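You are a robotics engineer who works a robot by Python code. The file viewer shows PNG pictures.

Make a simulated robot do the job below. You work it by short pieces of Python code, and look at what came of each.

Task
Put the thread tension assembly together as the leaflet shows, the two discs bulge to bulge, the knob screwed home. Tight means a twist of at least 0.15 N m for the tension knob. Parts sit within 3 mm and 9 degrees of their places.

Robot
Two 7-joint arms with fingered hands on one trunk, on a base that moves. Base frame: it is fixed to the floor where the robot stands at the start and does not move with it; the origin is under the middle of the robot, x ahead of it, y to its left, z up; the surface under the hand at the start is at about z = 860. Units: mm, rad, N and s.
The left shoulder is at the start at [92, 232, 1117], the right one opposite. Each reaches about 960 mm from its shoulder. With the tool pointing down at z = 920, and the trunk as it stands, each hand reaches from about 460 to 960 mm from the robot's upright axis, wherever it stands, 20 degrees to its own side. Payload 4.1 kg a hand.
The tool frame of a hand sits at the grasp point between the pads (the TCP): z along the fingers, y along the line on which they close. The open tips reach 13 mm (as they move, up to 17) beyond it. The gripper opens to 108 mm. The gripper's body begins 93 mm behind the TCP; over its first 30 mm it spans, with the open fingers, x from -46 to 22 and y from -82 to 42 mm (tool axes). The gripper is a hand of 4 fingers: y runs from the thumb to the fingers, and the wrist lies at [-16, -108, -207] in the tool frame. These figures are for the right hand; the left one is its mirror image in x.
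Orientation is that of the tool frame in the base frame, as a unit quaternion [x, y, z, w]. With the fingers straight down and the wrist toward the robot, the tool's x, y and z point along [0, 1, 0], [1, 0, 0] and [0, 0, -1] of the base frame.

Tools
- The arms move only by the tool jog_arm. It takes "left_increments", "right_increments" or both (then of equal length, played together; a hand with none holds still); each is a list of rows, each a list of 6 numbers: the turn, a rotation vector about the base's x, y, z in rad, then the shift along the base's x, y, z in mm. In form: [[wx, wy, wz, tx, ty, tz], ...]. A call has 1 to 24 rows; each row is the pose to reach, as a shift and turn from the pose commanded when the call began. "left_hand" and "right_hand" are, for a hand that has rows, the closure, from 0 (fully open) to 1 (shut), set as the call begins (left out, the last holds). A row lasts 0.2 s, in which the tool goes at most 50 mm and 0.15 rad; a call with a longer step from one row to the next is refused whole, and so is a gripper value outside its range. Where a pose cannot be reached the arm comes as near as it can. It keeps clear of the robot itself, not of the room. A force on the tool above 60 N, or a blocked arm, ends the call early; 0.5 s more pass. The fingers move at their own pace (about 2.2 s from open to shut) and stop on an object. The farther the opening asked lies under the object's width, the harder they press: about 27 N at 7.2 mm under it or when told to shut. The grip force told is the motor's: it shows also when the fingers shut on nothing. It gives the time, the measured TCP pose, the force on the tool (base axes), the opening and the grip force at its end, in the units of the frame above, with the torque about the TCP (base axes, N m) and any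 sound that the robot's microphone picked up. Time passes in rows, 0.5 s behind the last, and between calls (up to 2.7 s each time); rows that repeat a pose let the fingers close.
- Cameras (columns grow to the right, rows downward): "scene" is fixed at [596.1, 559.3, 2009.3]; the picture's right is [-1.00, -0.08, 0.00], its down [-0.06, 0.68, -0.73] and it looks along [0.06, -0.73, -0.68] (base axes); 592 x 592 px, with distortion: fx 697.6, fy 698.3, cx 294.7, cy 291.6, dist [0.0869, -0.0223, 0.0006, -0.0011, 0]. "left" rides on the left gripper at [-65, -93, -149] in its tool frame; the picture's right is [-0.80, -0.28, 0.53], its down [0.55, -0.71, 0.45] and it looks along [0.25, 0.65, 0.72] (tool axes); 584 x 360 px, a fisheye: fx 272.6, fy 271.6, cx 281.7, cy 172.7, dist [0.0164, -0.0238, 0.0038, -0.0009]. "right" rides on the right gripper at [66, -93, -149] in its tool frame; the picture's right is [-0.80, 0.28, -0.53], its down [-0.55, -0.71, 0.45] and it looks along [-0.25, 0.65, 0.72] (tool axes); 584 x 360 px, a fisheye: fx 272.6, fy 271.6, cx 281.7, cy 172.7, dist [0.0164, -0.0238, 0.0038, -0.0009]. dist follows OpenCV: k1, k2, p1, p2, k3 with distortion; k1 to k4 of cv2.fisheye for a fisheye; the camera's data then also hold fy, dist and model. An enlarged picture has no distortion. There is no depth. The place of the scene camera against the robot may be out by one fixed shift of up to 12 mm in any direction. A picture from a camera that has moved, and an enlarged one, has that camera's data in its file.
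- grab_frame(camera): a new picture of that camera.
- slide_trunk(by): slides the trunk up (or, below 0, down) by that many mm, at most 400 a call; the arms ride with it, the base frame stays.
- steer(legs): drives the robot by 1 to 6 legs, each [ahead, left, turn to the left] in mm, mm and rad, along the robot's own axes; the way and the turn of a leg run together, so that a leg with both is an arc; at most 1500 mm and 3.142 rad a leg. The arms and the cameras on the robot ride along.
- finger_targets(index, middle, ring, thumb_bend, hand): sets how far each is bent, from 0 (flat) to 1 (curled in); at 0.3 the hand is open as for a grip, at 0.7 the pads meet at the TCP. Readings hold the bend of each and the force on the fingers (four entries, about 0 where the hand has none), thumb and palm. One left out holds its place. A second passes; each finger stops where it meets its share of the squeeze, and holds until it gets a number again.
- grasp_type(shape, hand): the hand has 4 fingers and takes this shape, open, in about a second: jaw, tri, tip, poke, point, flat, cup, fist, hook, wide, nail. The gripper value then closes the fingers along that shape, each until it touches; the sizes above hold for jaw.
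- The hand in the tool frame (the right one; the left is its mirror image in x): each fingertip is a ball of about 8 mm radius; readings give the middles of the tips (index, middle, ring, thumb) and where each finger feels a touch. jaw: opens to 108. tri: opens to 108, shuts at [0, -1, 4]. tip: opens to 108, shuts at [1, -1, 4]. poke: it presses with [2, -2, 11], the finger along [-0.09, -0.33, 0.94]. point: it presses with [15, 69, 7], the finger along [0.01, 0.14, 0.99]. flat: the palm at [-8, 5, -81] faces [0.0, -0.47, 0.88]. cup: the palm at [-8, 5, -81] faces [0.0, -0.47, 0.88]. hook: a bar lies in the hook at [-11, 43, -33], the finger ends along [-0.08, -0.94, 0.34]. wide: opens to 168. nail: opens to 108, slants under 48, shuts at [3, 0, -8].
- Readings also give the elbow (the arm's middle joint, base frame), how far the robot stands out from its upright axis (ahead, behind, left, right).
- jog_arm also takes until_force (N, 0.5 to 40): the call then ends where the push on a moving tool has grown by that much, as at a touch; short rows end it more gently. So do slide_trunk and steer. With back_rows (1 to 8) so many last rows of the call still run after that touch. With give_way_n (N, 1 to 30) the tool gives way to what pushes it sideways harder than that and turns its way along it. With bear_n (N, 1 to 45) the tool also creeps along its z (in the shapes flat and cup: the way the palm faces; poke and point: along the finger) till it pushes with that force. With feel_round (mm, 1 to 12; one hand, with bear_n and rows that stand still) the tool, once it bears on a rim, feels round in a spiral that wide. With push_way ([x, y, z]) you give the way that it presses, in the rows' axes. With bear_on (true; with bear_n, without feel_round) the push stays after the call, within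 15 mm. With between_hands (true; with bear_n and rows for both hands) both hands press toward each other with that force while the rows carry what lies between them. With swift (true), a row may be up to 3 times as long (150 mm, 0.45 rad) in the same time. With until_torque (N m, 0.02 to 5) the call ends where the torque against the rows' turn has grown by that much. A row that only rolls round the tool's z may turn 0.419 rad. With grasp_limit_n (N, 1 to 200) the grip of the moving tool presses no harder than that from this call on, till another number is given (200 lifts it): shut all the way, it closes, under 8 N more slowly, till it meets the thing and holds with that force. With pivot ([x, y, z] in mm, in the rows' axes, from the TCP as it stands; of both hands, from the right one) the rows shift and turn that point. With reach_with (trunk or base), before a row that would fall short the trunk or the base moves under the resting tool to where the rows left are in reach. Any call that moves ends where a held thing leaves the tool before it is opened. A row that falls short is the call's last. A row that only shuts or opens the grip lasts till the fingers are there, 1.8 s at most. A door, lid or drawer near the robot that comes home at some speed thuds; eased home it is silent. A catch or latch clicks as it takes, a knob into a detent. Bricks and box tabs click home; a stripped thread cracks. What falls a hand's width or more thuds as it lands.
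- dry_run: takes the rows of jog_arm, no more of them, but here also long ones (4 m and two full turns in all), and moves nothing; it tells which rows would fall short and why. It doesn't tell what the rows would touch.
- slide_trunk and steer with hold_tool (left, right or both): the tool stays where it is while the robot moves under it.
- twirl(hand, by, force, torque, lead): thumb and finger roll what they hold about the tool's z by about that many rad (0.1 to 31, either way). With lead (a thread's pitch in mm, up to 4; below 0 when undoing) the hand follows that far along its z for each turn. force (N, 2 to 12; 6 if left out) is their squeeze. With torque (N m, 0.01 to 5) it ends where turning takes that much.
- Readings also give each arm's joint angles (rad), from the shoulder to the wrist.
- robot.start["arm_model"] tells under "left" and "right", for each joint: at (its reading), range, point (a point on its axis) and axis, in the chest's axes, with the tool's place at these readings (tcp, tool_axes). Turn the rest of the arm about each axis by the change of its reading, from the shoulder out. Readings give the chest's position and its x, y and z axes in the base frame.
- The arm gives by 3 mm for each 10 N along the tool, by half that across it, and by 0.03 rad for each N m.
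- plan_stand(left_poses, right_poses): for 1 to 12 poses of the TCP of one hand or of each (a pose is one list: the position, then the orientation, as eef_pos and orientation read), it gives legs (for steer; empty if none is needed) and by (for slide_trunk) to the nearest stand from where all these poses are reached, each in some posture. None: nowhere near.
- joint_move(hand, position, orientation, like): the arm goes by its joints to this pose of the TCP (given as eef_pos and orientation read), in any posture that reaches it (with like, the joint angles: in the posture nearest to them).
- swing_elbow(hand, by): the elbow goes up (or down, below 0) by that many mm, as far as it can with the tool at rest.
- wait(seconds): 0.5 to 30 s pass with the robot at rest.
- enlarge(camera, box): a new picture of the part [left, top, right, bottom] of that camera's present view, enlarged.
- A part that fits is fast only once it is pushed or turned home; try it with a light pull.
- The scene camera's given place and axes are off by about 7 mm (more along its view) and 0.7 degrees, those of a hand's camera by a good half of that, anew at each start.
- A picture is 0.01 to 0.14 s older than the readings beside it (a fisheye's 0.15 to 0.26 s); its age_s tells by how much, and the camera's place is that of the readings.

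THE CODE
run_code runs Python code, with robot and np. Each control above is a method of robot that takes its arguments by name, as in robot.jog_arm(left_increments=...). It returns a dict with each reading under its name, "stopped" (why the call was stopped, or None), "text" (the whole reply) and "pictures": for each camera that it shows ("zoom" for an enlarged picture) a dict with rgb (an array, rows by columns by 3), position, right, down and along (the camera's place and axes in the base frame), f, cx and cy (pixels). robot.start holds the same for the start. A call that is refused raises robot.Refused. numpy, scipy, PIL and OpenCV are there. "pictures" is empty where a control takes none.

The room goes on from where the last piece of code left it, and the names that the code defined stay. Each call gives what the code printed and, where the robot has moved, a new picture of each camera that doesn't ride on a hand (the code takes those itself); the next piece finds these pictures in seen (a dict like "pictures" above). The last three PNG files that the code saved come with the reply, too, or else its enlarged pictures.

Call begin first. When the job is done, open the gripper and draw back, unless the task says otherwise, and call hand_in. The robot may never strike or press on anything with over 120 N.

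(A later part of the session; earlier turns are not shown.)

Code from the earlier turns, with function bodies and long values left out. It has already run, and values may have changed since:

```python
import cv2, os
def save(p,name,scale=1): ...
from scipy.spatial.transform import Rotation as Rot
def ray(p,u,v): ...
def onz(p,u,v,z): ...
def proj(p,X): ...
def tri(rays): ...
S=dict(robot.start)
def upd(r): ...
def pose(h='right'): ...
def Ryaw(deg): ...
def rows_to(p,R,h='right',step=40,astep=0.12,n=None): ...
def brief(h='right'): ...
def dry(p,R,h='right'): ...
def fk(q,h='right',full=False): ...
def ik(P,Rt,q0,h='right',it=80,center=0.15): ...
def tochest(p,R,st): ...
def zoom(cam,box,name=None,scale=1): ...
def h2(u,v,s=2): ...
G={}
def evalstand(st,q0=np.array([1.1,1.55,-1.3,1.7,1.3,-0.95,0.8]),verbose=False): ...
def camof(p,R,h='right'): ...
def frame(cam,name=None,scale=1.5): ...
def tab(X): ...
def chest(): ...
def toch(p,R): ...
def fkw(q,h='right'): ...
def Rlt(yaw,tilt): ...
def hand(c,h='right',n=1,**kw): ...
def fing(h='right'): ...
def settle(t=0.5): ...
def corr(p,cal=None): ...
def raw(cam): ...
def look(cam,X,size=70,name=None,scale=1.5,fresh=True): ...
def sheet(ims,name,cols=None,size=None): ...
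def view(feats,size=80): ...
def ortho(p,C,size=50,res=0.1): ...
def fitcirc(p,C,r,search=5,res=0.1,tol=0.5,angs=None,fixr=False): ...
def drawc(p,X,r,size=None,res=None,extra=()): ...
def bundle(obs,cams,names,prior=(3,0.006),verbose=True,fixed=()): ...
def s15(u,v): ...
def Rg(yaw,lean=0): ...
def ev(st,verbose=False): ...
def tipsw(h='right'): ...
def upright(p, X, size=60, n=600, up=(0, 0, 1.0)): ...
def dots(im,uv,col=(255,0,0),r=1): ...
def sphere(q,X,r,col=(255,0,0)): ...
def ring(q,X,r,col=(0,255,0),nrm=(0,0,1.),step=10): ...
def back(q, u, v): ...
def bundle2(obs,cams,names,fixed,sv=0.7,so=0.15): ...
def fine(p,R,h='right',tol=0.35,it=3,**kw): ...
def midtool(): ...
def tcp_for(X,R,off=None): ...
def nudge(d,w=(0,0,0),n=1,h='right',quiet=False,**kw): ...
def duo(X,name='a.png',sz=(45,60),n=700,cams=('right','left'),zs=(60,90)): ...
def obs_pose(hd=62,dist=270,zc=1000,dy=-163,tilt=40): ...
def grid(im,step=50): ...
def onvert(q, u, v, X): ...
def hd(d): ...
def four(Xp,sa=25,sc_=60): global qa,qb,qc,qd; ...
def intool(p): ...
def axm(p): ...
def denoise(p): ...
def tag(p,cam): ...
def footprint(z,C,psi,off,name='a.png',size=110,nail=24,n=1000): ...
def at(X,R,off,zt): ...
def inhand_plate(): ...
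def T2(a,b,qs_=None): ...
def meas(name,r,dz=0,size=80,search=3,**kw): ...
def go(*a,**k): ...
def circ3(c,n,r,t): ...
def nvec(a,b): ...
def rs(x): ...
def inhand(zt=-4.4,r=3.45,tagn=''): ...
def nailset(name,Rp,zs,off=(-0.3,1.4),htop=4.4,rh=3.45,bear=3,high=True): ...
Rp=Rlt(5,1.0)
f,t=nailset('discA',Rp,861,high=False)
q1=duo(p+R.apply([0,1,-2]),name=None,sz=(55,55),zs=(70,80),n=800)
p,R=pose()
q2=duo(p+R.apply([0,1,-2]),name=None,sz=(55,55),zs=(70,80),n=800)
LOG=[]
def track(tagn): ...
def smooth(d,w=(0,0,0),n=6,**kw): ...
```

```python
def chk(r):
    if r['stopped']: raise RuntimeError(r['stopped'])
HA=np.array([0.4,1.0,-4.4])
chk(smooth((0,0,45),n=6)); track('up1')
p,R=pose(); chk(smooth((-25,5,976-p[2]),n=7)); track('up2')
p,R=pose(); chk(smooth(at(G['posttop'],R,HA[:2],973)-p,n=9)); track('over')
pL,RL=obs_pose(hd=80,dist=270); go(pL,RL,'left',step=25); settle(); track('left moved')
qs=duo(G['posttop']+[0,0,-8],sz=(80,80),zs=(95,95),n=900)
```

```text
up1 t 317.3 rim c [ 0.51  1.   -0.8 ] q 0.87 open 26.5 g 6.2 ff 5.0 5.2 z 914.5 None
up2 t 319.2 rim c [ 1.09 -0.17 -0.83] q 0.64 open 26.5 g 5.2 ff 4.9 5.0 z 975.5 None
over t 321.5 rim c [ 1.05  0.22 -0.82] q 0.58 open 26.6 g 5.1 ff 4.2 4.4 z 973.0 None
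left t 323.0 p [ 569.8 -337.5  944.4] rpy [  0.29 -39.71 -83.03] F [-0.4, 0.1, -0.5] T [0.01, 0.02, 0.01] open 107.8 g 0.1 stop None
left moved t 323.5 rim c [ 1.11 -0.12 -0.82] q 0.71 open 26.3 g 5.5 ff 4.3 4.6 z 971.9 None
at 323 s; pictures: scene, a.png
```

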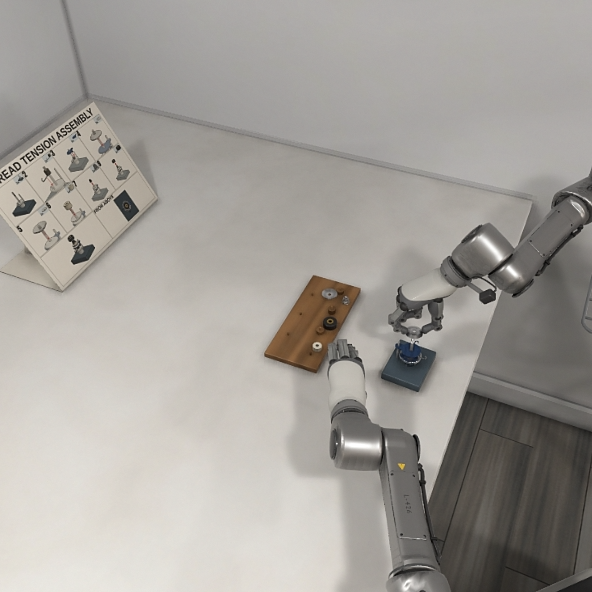

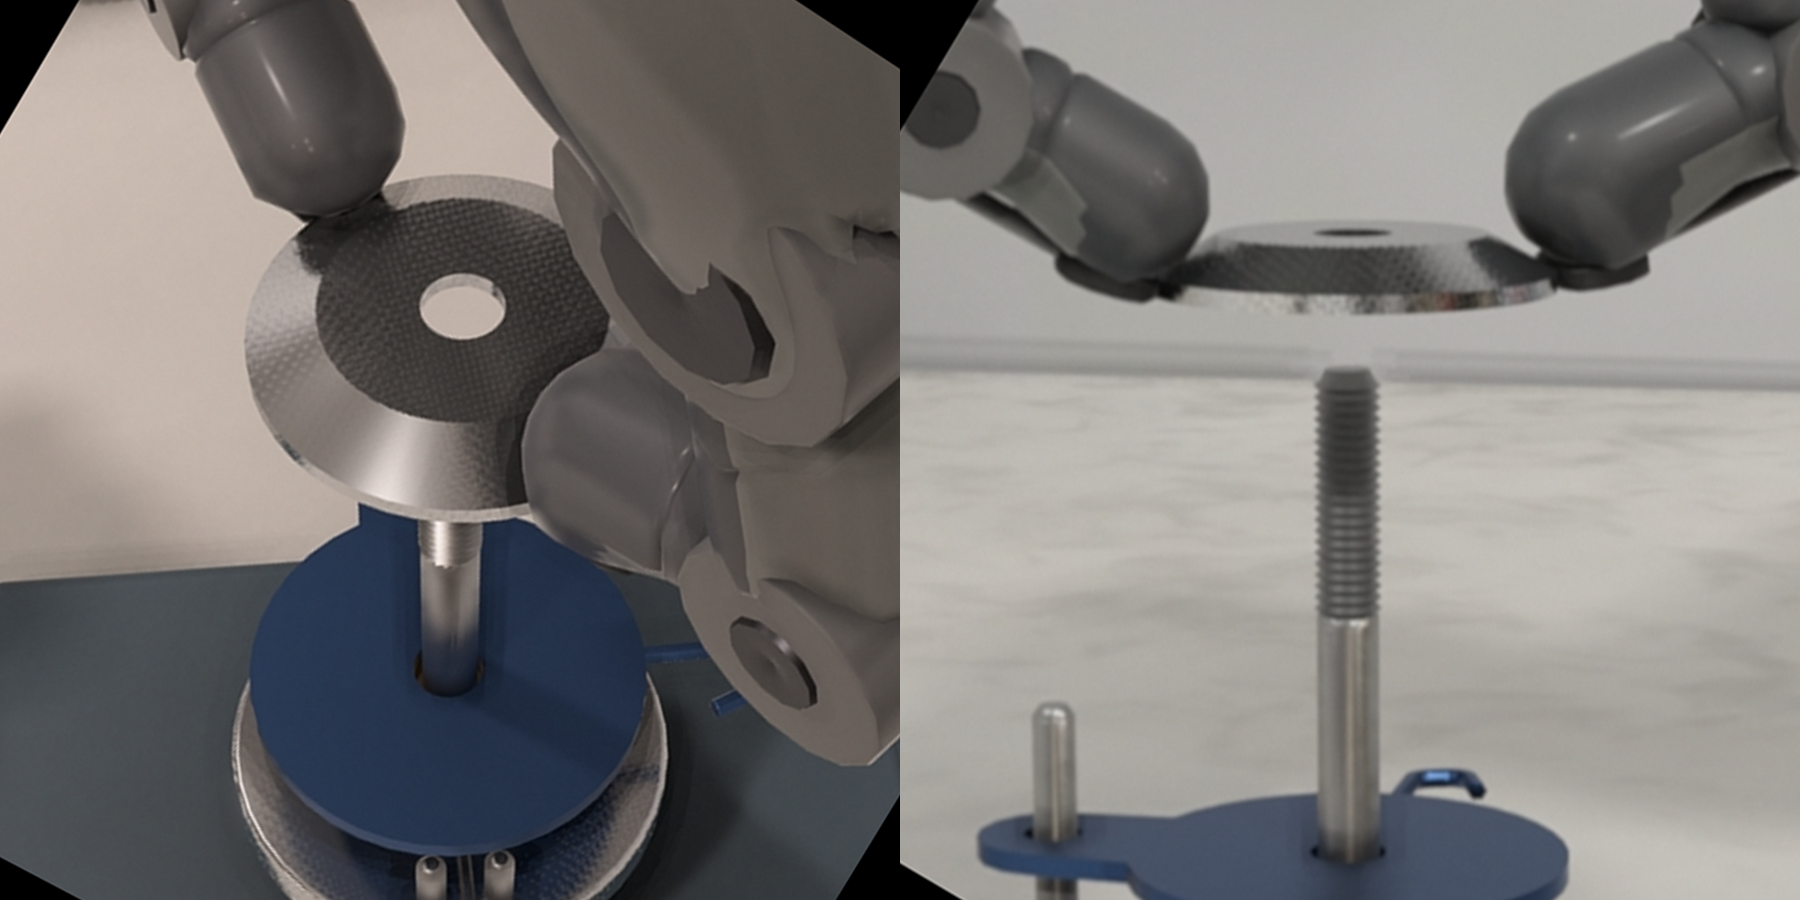

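```python
chk(smooth((0.7,0.85,-9),n=4)); track('near')
qs=duo(G['posttop']+[0,0,-3],sz=(50,55),zs=(65,75),n=800)
```

```text
near t 324.8 rim c [ 1.11 -0.01 -0.82] q 0.71 open 26.5 g 5.6 ff 4.9 5.0 z 965.0 None
at 325 s; pictures: scene, a.png
```

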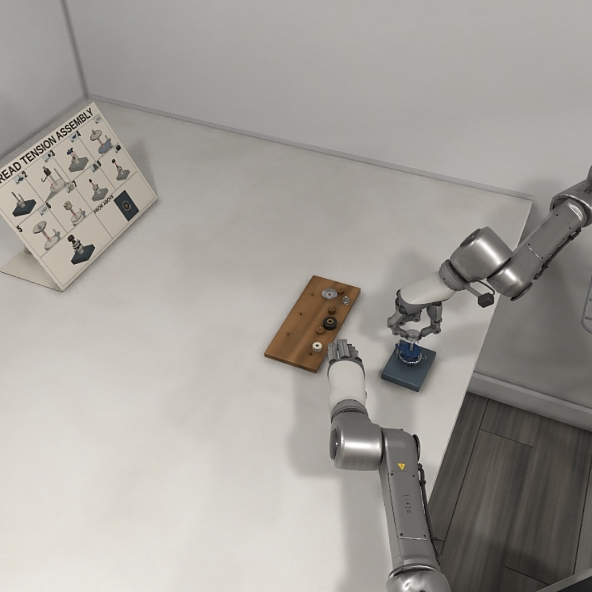

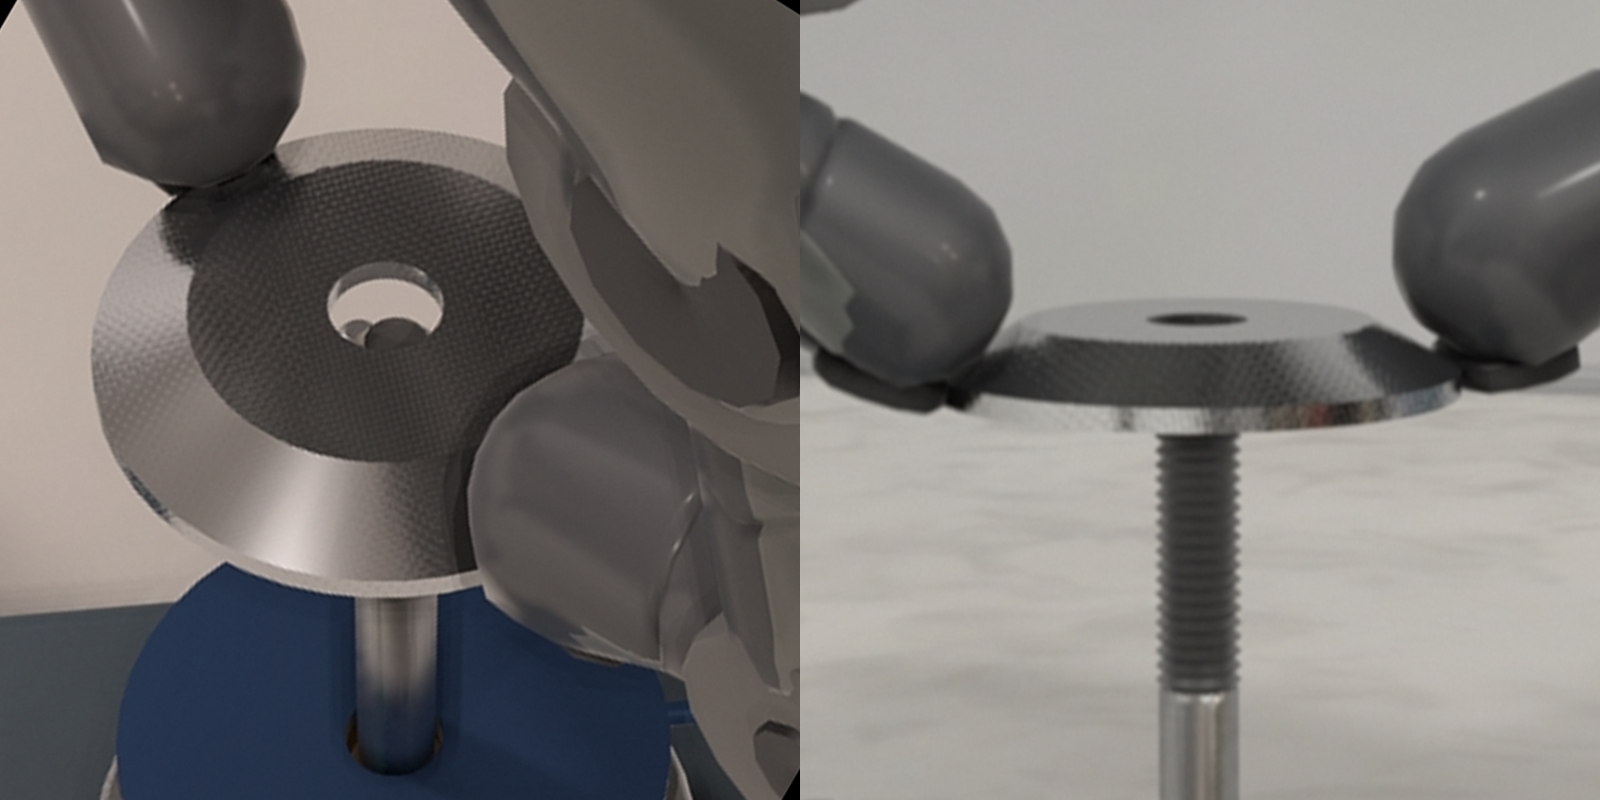

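```python
rows=[[0,0,0,-0.2,-0.55,-0.7*i] for i in range(0,13)]
r=upd(robot.jog_arm(right_increments=rows,until_force=1.8)); brief(); settle(); print(S['right_mean force']); fing()
qs=duo(G['posttop']+[0,0,-3],sz=(60,75),zs=(70,85),n=800)
```

```text
right t 327.9 p [ 438.3 -446.3  956.8] rpy [ 0.04 -0.89  4.78] F [0.7, 0.8, 0.1] T [0.01, 0.01, -0.03] open 26.4 g 5.8 stop None
[-0.2, -0.18, -0.22]
open 27.0 g 5.9 tips [[1.6, 21.0, -6.8], [-8.9, -2.6, -63.5], [-27.2, -4.0, -70.4], [-0.6, -21.8, -9.1]] bend [0.69, 1.0, 1.0, 0.28] ff [4.6, 0.0, 0.0, 0.0, 4.8, 0.0]
at 328 s; pictures: scene, a.png
```

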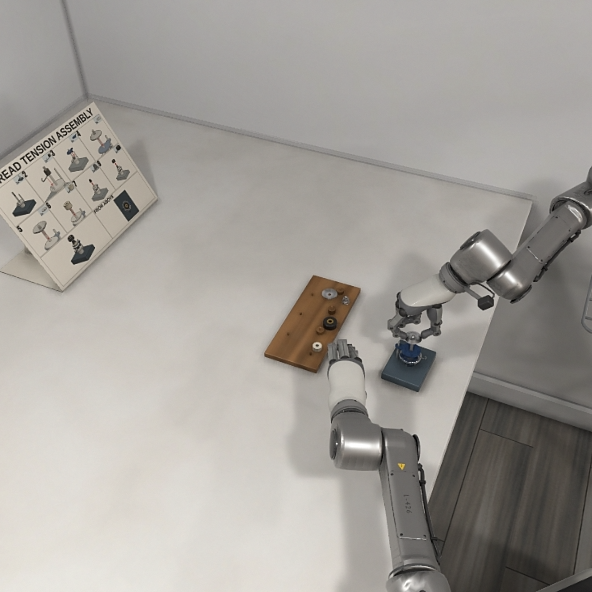

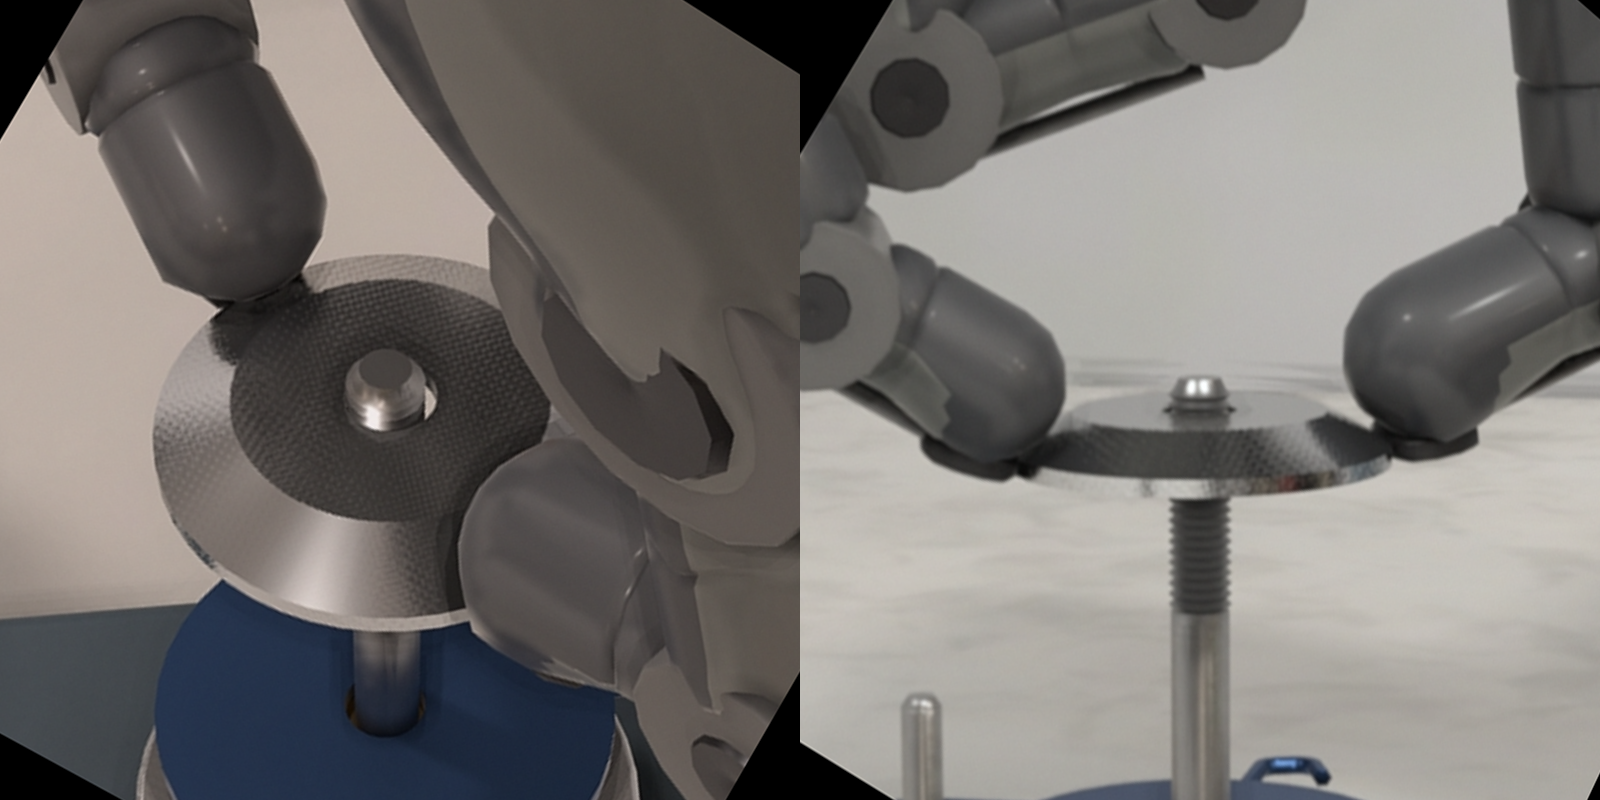

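```python
p,R=pose(); piv=R.apply(HA); Rn=Rot.from_euler('z',10,degrees=True)*R*Rot.from_rotvec([0,np.radians(7),0]); w=(Rn*R.inv()).as_rotvec()
rows=[]
for i in range(1,21):
    s=min(1,i/12); rows.append([*map(float,w*s),0.1,0.15,-31.5*i/20])
r=upd(robot.jog_arm(right_increments=rows,pivot=[float(x) for x in piv],until_force=2.0)); brief(); settle(); print(S['right_mean force']); fing()
qs=duo(G['posttop']+[0,0,-28],sz=(70,85),zs=(80,95),n=800)
```

```text
right t 332.9 p [ 437.8 -445.8  923.7] rpy [ 6.98 -0.99 14.75] F [0.2, -1.5, 1.0] T [-0.02, -0.02, 0.03] open 26.2 g 5.6 stop None
[-0.51, -0.09, -0.21]
open 27.0 g 5.0 tips [[1.6, 21.0, -6.8], [-8.9, -2.6, -63.5], [-27.2, -4.0, -70.4], [-0.6, -21.8, -9.1]] bend [0.69, 1.0, 1.0, 0.28] ff [4.8, 0.0, 0.1, 0.0, 4.8, 0.0]
at 333 s; pictures: scene, a.png
```

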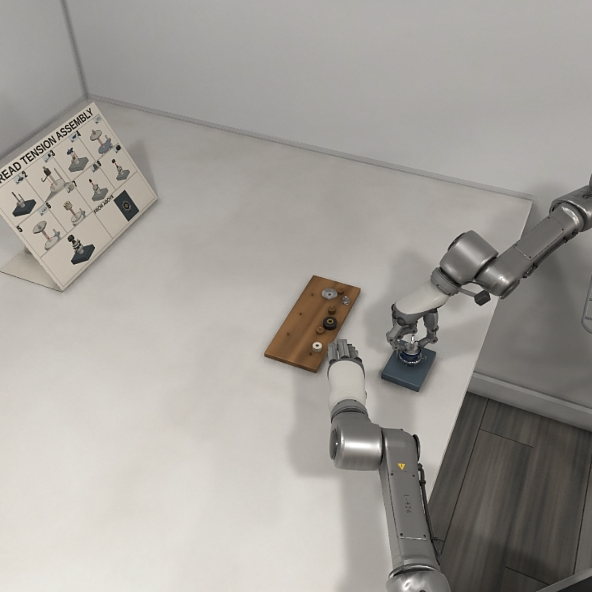

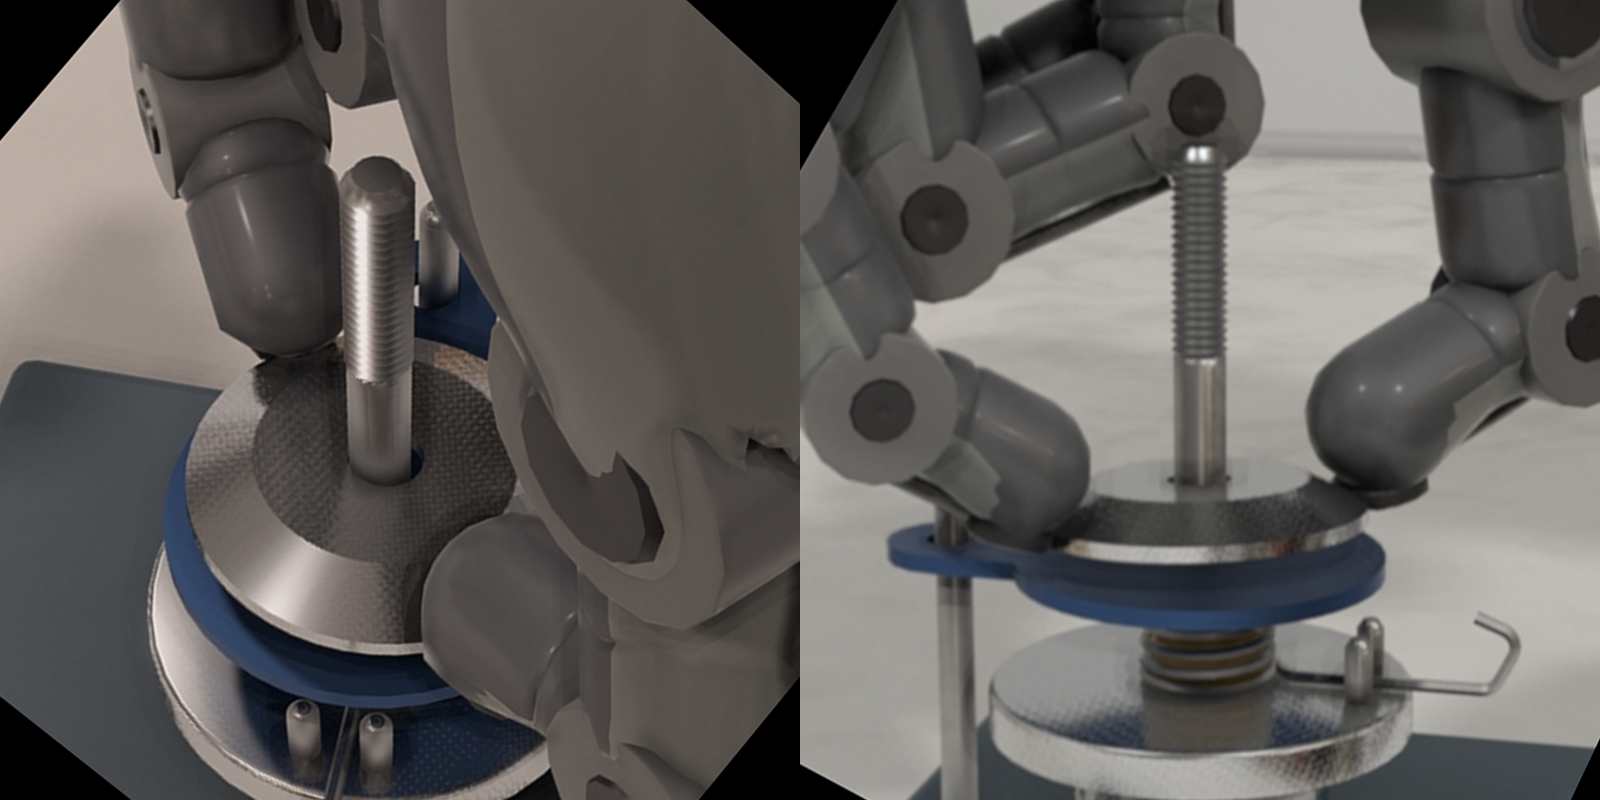

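```python
hand(0.68,n=4); fing(); brief()
r=nudge([0,0,70],n=14,until_force=4); settle()
X=G['posttop']+[0,0,-36]
qs=duo(X,sz=(85,85,85),zs=(100,100,100),n=660,cams=('scene','left','right'))
```

```text
open 34.6 g 0.1 tips [[0.7, 25.1, -7.5], [-9.0, -4.2, -50.1], [-27.0, -7.3, -60.3], [-0.8, -26.0, -8.3]] bend [0.64, 0.93, 0.95, 0.29] ff [0.0, 0.1, 0.0, 0.0, 0.1, 0.0]
right t 334.9 p [ 437.8 -445.8  923.8] rpy [ 6.99 -0.98 14.68] F [0.4, -0.1, 0.1] T [0.0, 0.02, -0.02] open 34.6 g 0.1 stop None
right t 338.2 p [ 436.8 -444.4  994.5] rpy [ 6.89 -1.06 14.75] F [-1.1, -0.2, 0.7] T [-0.02, -0.01, 0.0] open 34.6 g 0.1 stop None
at 339 s; pictures: scene, a.png
```

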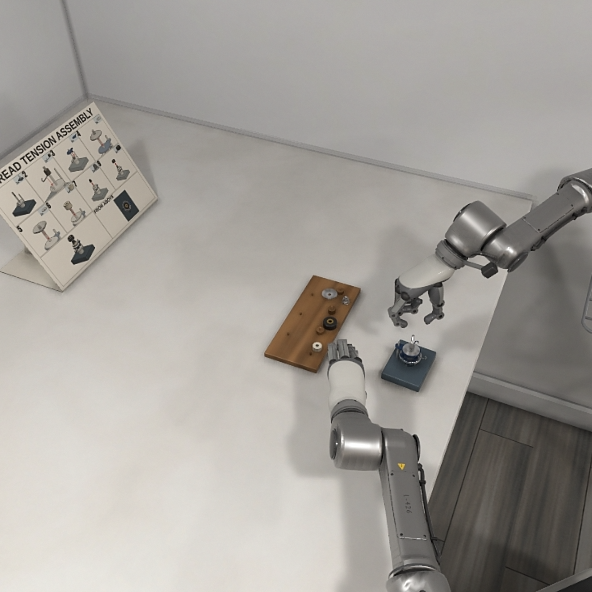

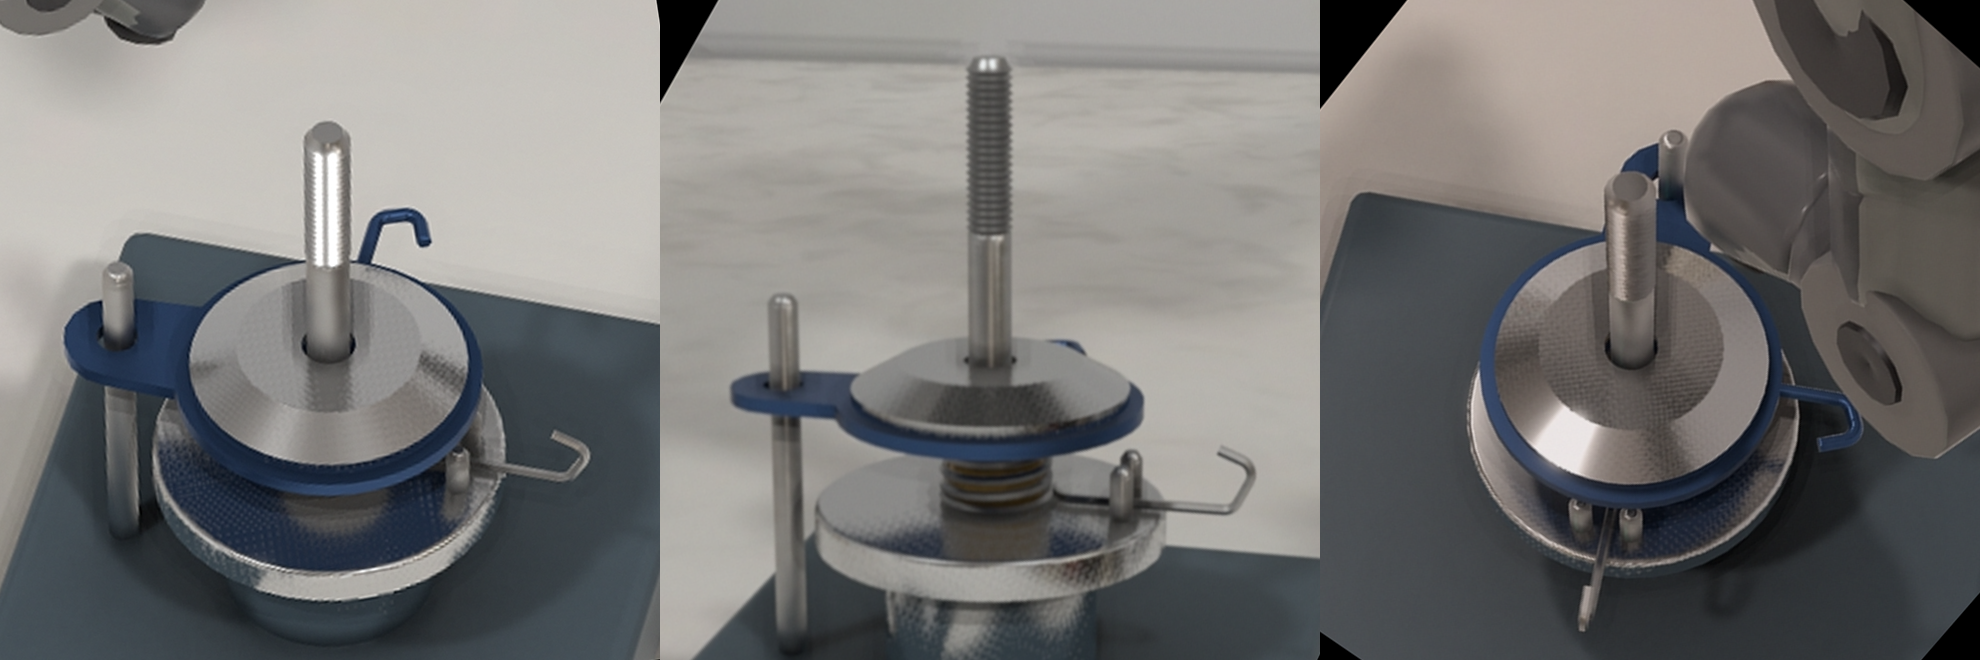

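```python
go((700,-290,975),Rlt(-92,36),'left')
go((520,-540,1010),Rg(-25)); go((600,-690,950),Rg(-62)); hand(0.67,n=3); settle()
G['discB'][2]=876.0
f,t=meas('discB',3.45,size=140); G['discB']=f['X']
footprint(f['p'],np.r_[f['X'][:2],876],-62,0,size=150,nail=22); print(S['right_joint angles'])
```

```text
left t 340.3 p [ 699.8 -291.2  977.2] rpy [ -0.24 -36.37 -91.85] F [-1.2, -0.2, -0.5] T [-0.01, 0.0, 0.01] open 107.8 g 0.1 stop None
right t 341.9 p [ 520.6 -540.1 1009.8] rpy [  0.22   0.13 -25.07] F [0.2, 0.8, 0.6] T [0.02, 0.01, 0.03] open 34.6 g 0.0 stop None
right t 343.5 p [ 601.6 -689.8  952.5] rpy [ -0.53   0.25 -61.87] F [-0.1, 0.2, 0.0] T [-0.03, -0.01, -0.01] open 34.6 g 0.0 stop None
discB [ 614.76 -652.64  876.  ] r 3.51 q 0.92 tool [ 29.58 -27.39  75.79]
[1.447, 0.815, -1.403, 1.061, 1.037, -1.307, 1.398]
at 345 s; pictures: scene, a.png
```

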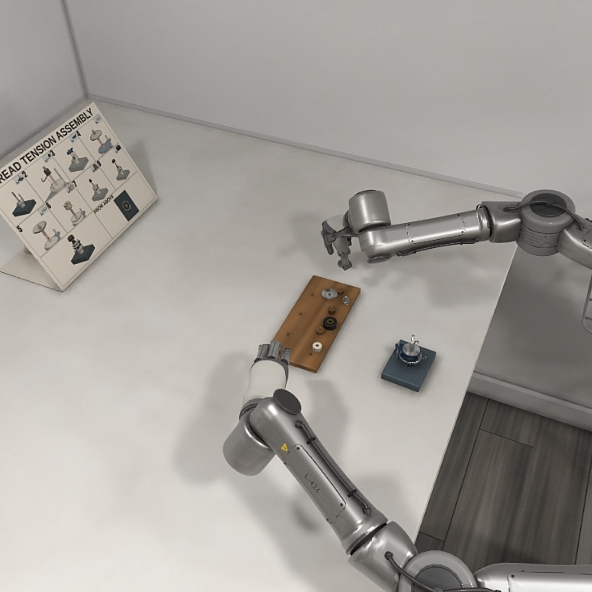

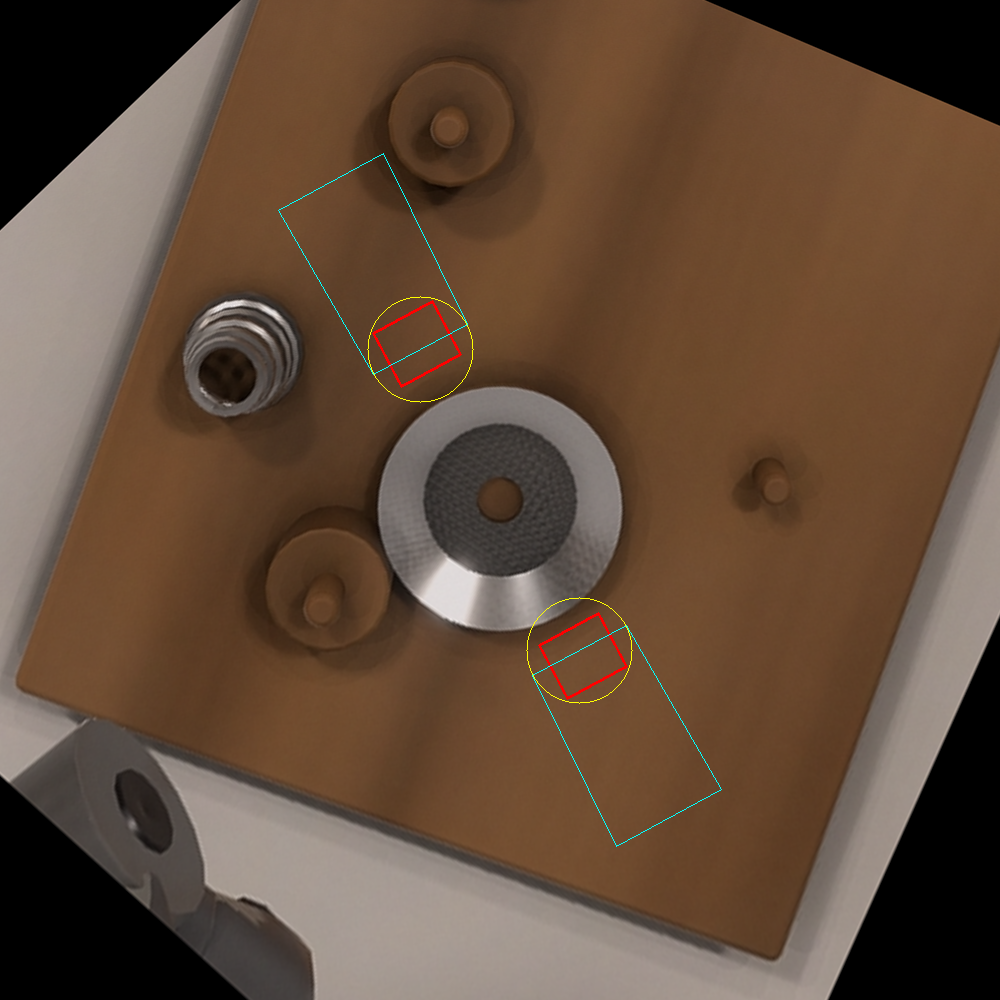

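```python
hand(0.615,n=3); fing()
Rp=Rlt(-58,0.8)
f,t=nailset('discB',Rp,875.3,off=(0.2,1.2),htop=0.9)
qs=duo(G['discB']+[0,0,4],sz=(80,80),zs=(95,100),n=800)
```

```text
open 40.1 g 0.0 tips [[0.3, 27.4, -7.7], [-9.0, -4.2, -50.1], [-27.0, -7.3, -60.3], [-0.8, -29.2, -8.2]] bend [0.61, 0.93, 0.95, 0.28] ff [0.1, 0.0, 0.0, 0.0, 0.0, 0.0]
discB [ 613.88 -653.31  876.2 ] r 3.49 q 0.94 tool [-0.92  1.46  8.82]
right t 351.7 p [ 613.6 -653.   875.4] rpy [  0.25  -0.79 -57.73] F [-0.9, -0.7, 4.0] T [0.03, -0.03, -0.02] open 41.5 g 0.0 stop None
open 41.5 g 0.0 tips [[0.8, 28.9, -8.1], [-9.0, -4.2, -50.1], [-27.0, -7.3, -60.3], [-0.8, -29.2, -8.2]] bend [0.61, 0.93, 0.95, 0.3] ff [1.5, 0.1, 0.0, 0.0, 1.7, 0.0]
discB [ 614.79 -653.54  876.3 ] r 3.48 q 1.0 tool [ 0.72  1.11 -0.88]
at 352 s; pictures: scene, a.png
```

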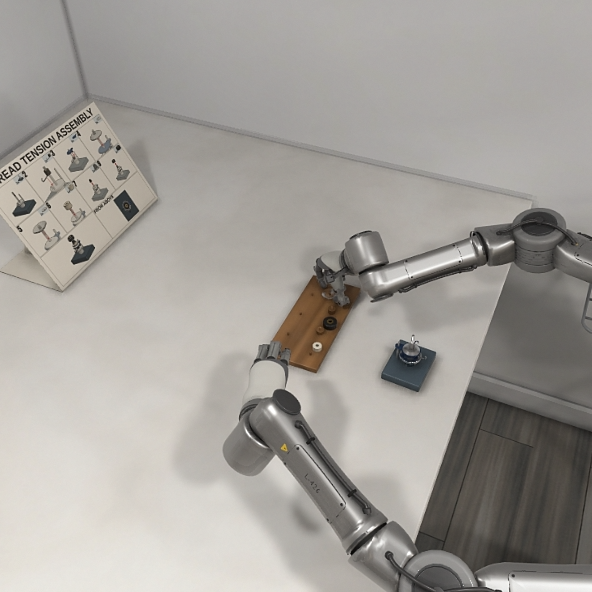

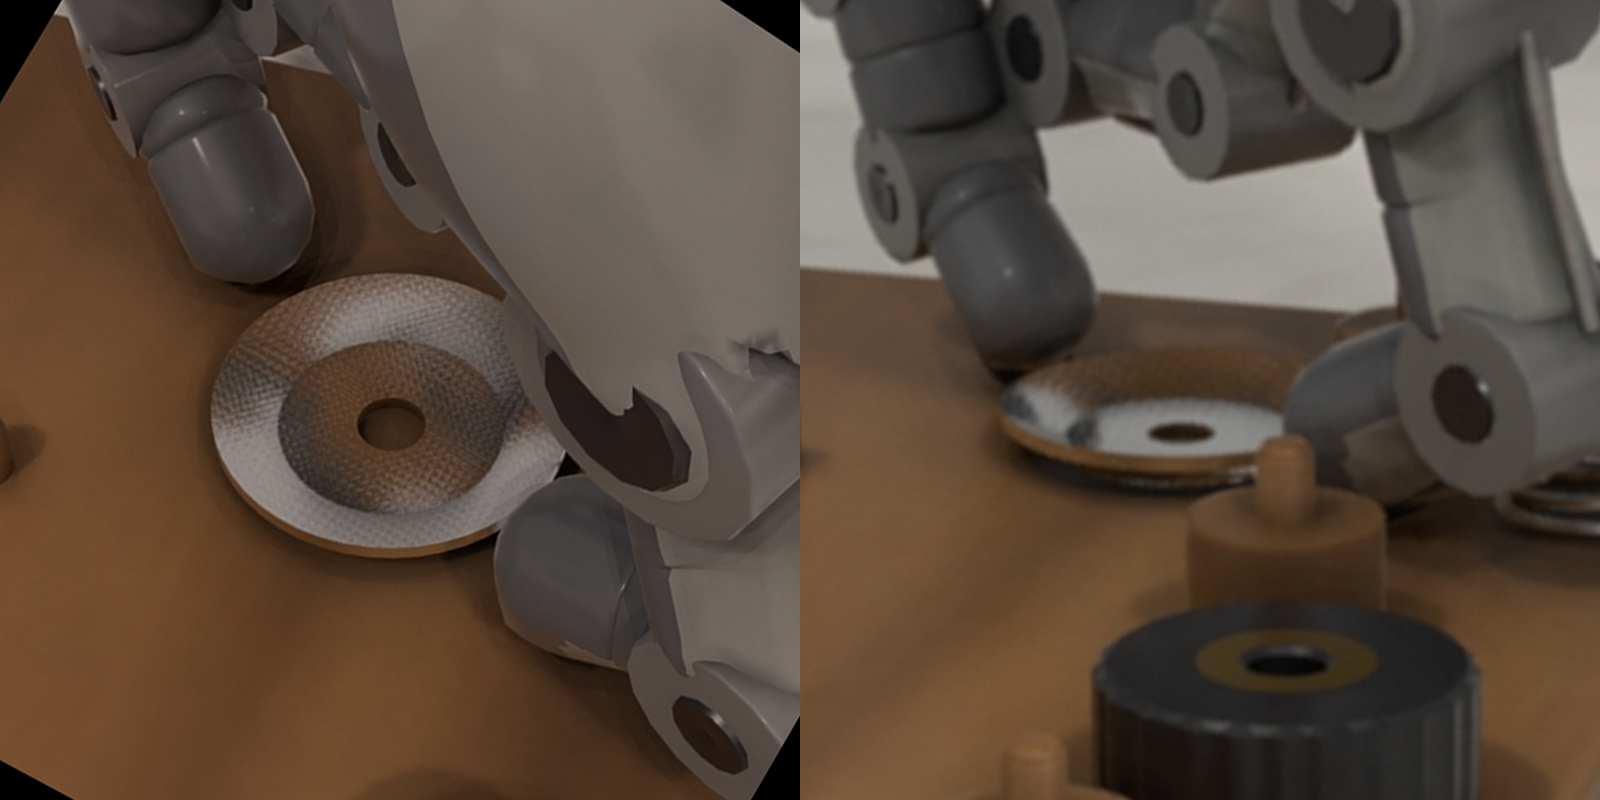

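```python
qref=qs[1]; Xref=G['discB']+[0,0,4]
def shift(a,b,box,m=60):
    x0,y0,x1,y1=box; A=cv2.cvtColor(a['rgb'],cv2.COLOR_RGB2GRAY); B=cv2.cvtColor(b['rgb'],cv2.COLOR_RGB2GRAY)
    X0,Y0=max(x0-m,0),max(y0-m,0)
    res=cv2.matchTemplate(B[Y0:y1+m,X0:x1+m],A[y0:y1,x0:x1],cv2.TM_CCOEFF_NORMED); _,v,_,l=cv2.minMaxLoc(res)
    return np.array([l[0]+X0-x0,l[1]+Y0-y0]),round(v,2)
def rise():
    q=upright(look('left',Xref,100),Xref,80,800)
    s0=shift(qref,q,(420,610,600,700)); s1=shift(qref,q,(610,330,730,470)); s2=shift(qref,q,(130,180,300,330))
    print(s0,s1,s2,'thumb rise',-(s1[0][1]-s0[0][1])/10.8/0.96,'index rise',-(s2[0][1]-s0[0][1])/9.5/0.96); return q
nudge([0,0,3.7],n=2); settle(); q=rise(); f,t=meas('discB',3.45); save(q,'a.png')
```

```text
right t 352.6 p [ 613.3 -651.2  875.3] rpy [  0.31  -0.57 -57.73] F [-0.4, 0.6, 0.9] T [-0.01, 0.01, -0.02] open 41.8 g 0.0 stop None
(array([ 2, -2]), 0.99) (array([  5, -10]), 1.0) (array([ 3, -6]), 0.99) thumb rise 0.7716049382716049 index rise 0.43859649122807015
discB [ 614.61 -651.9   876.3 ] r 3.46 q 1.0 tool [ 0.98  1.1  -0.98]
at 353 s; pictures: scene, a.png
```

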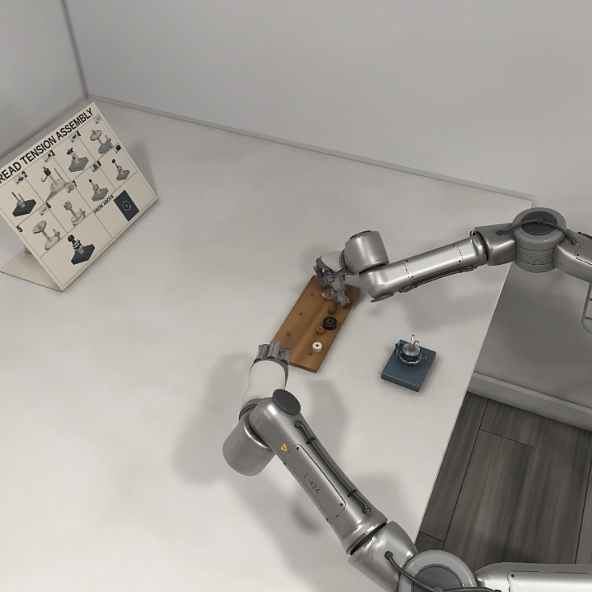

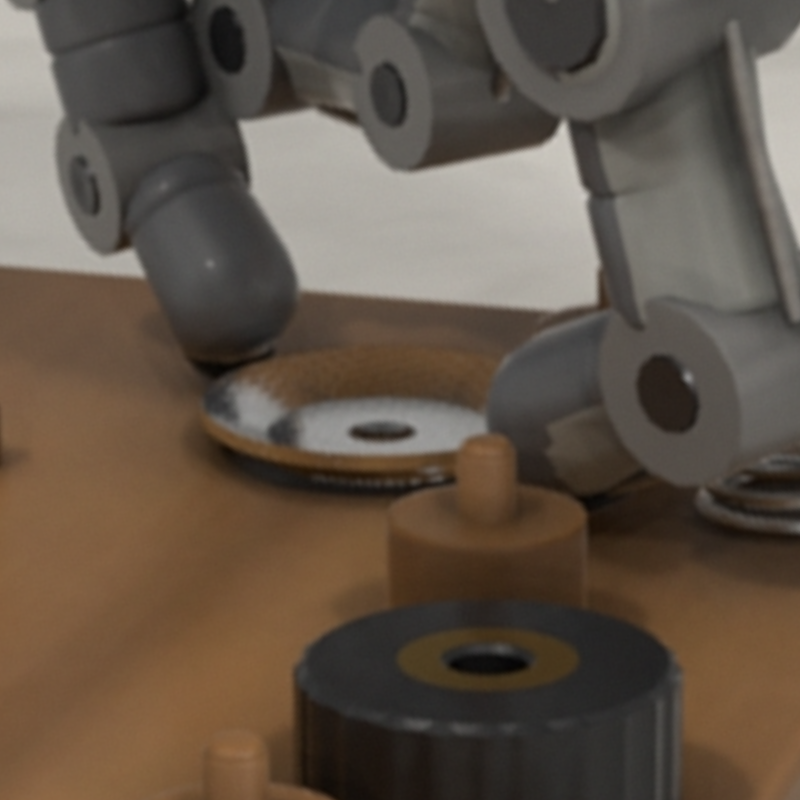

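```python
nudge([0,0,2.0],n=2); settle(); q=rise(); f,t=meas('discB',3.45); save(q,'a.png')
```

```text
right t 353.9 p [ 613.6 -652.   878.9] rpy [  0.36  -0.82 -57.59] F [-0.2, 1.5, 0.4] T [-0.04, -0.03, -0.02] open 41.7 g 0.0 stop None
(array([ 0, -1]), 0.98) (array([  4, -41]), 1.0) (array([  3, -34]), 0.92) thumb rise 3.8580246913580245 index rise 3.618421052631579
discB [ 615.17 -652.44  876.3 ] r 3.48 q 1.0 tool [1.19 1.01 2.72]
at 354 s; pictures: scene, a.png
```

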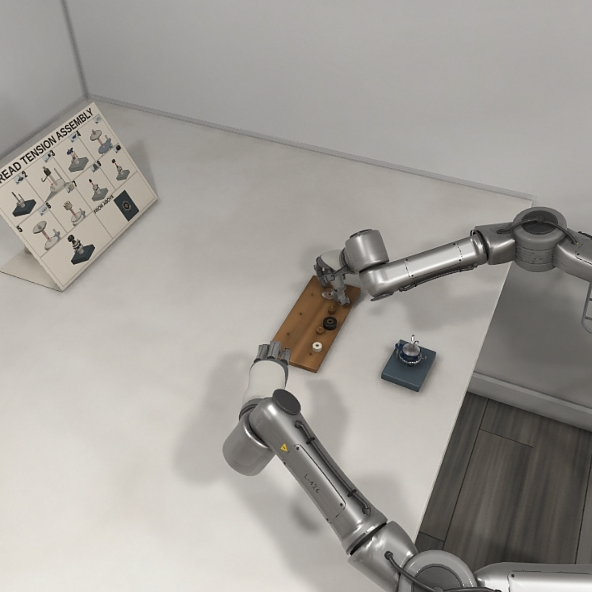

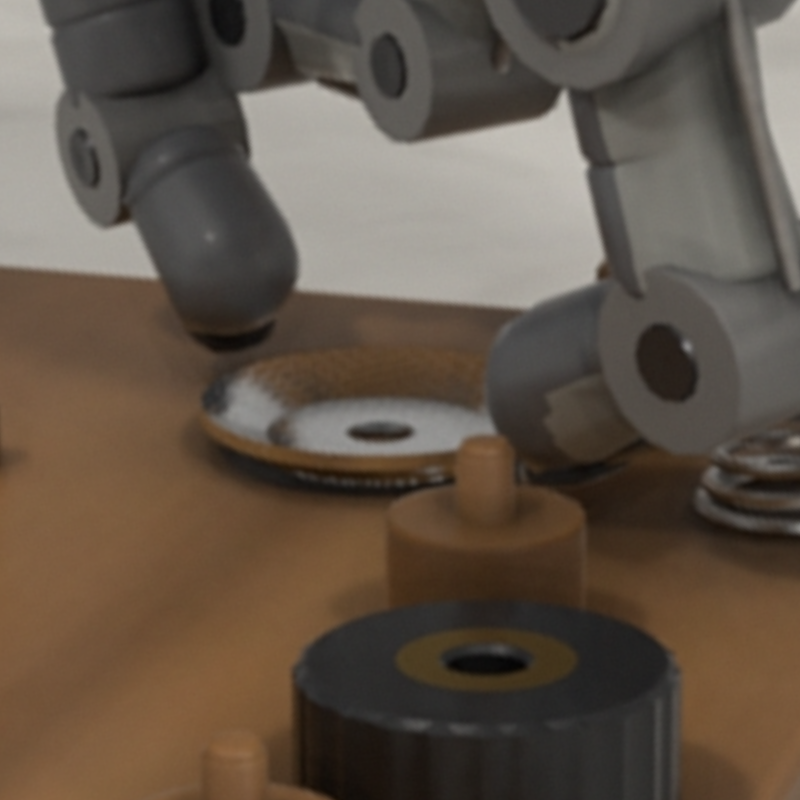

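```python
p,R=pose(); d=R.apply([0.6,0,0]); nudge([d[0],d[1],-0.8]); settle(); q=rise(); f,t=meas('discB',3.45)
```

```text
right t 354.9 p [ 615.  -652.6  877.4] rpy [  0.28  -0.68 -57.84] F [-0.5, 0.1, 0.2] T [0.01, 0.02, 0.0] open 41.7 g 0.1 stop None
(array([-1,  0]), 0.98) (array([-11, -27]), 1.0) (array([-10, -21]), 0.96) thumb rise 2.604166666666667 index rise 2.3026315789473686
discB [ 615.29 -652.43  876.3 ] r 3.48 q 1.0 tool [0.23 0.16 1.  ]
at 355 s; pictures: scene, 875_zoom.png, 877_zoom.png
```

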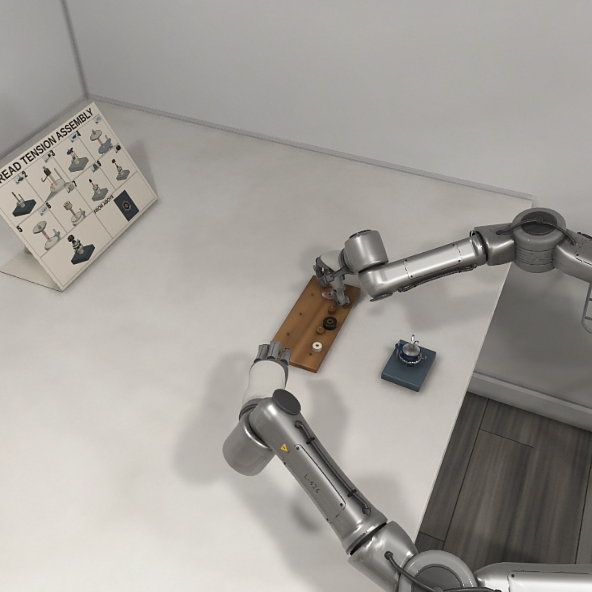

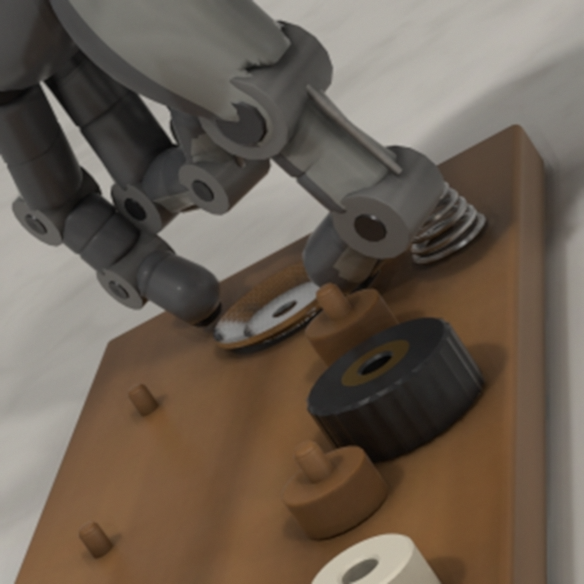

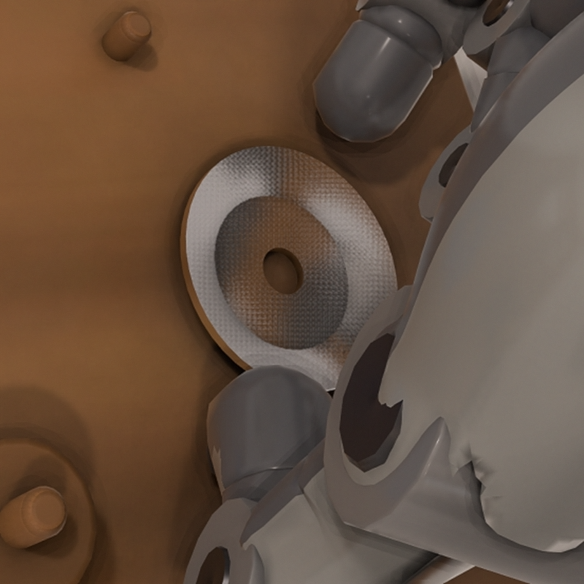

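```python
hand(1.0,n=10,grasp_limit_n=6); brief(); fing()
hand(1.0,n=5,grasp_limit_n=11); brief(); fing(); f,t=meas('discB',3.45); HB=t
q1=duo(G['discB']+[0,0,3],name=None,sz=(60,60),zs=(75,85))
p,R=pose(); d=R.apply([1.5,0,0])
r=smooth((d[0],d[1],6),n=4); brief(); fing(); p,R=pose()
q2=duo(p+R.apply(HB)+[0,0,3],name=None,sz=(60,60),zs=(75,85)); sheet(q1+q2,'a.png',2,700)
```

```text
right t 358.4 p [ 615.6 -652.4  878. ] rpy [  0.28  -0.68 -57.73] F [-0.7, -0.2, 1.4] T [0.0, 0.02, -0.02] open 26.2 g 6.1 stop None
open 26.2 g 6.1 tips [[1.9, 21.1, -7.2], [-8.9, -2.9, -63.6], [-26.9, -4.4, -70.4], [0.5, -23.5, -8.9]] bend [0.69, 1.0, 1.0, 0.28] ff [5.9, 0.0, 0.0, 0.1, 5.5, 0.0]
right t 359.5 p [ 615.6 -652.4  878.1] rpy [  0.36  -0.82 -57.73] F [1.0, 0.1, 2.7] T [0.0, -0.02, 0.01] open 26.0 g 11.0 stop None
open 26.0 g 11.0 tips [[1.9, 21.1, -7.2], [-8.9, -2.9, -63.6], [-26.9, -4.4, -70.4], [0.1, -22.7, -9.3]] bend [0.69, 1.0, 1.0, 0.28] ff [10.7, 0.0, 0.1, 0.0, 10.0, 0.1]
discB [ 615.96 -652.47  876.3 ] r 3.48 q 0.99 tool [0.25 0.23 1.81]
right t 360.7 p [ 614.2 -651.3  884.2] rpy [  0.25  -0.79 -57.84] F [0.6, 0.3, -0.4] T [0.02, 0.01, 0.02] open 26.2 g 10.9 stop None
open 26.2 g 10.9 tips [[1.9, 21.1, -7.2], [-8.9, -2.9, -63.6], [-26.9, -4.4, -70.4], [-1.3, -23.2, -7.2]] bend [0.69, 1.0, 1.0, 0.28] ff [9.7, 0.1, 0.0, 0.0, 9.5, 0.1]
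at 361 s; pictures: scene, a.png
```

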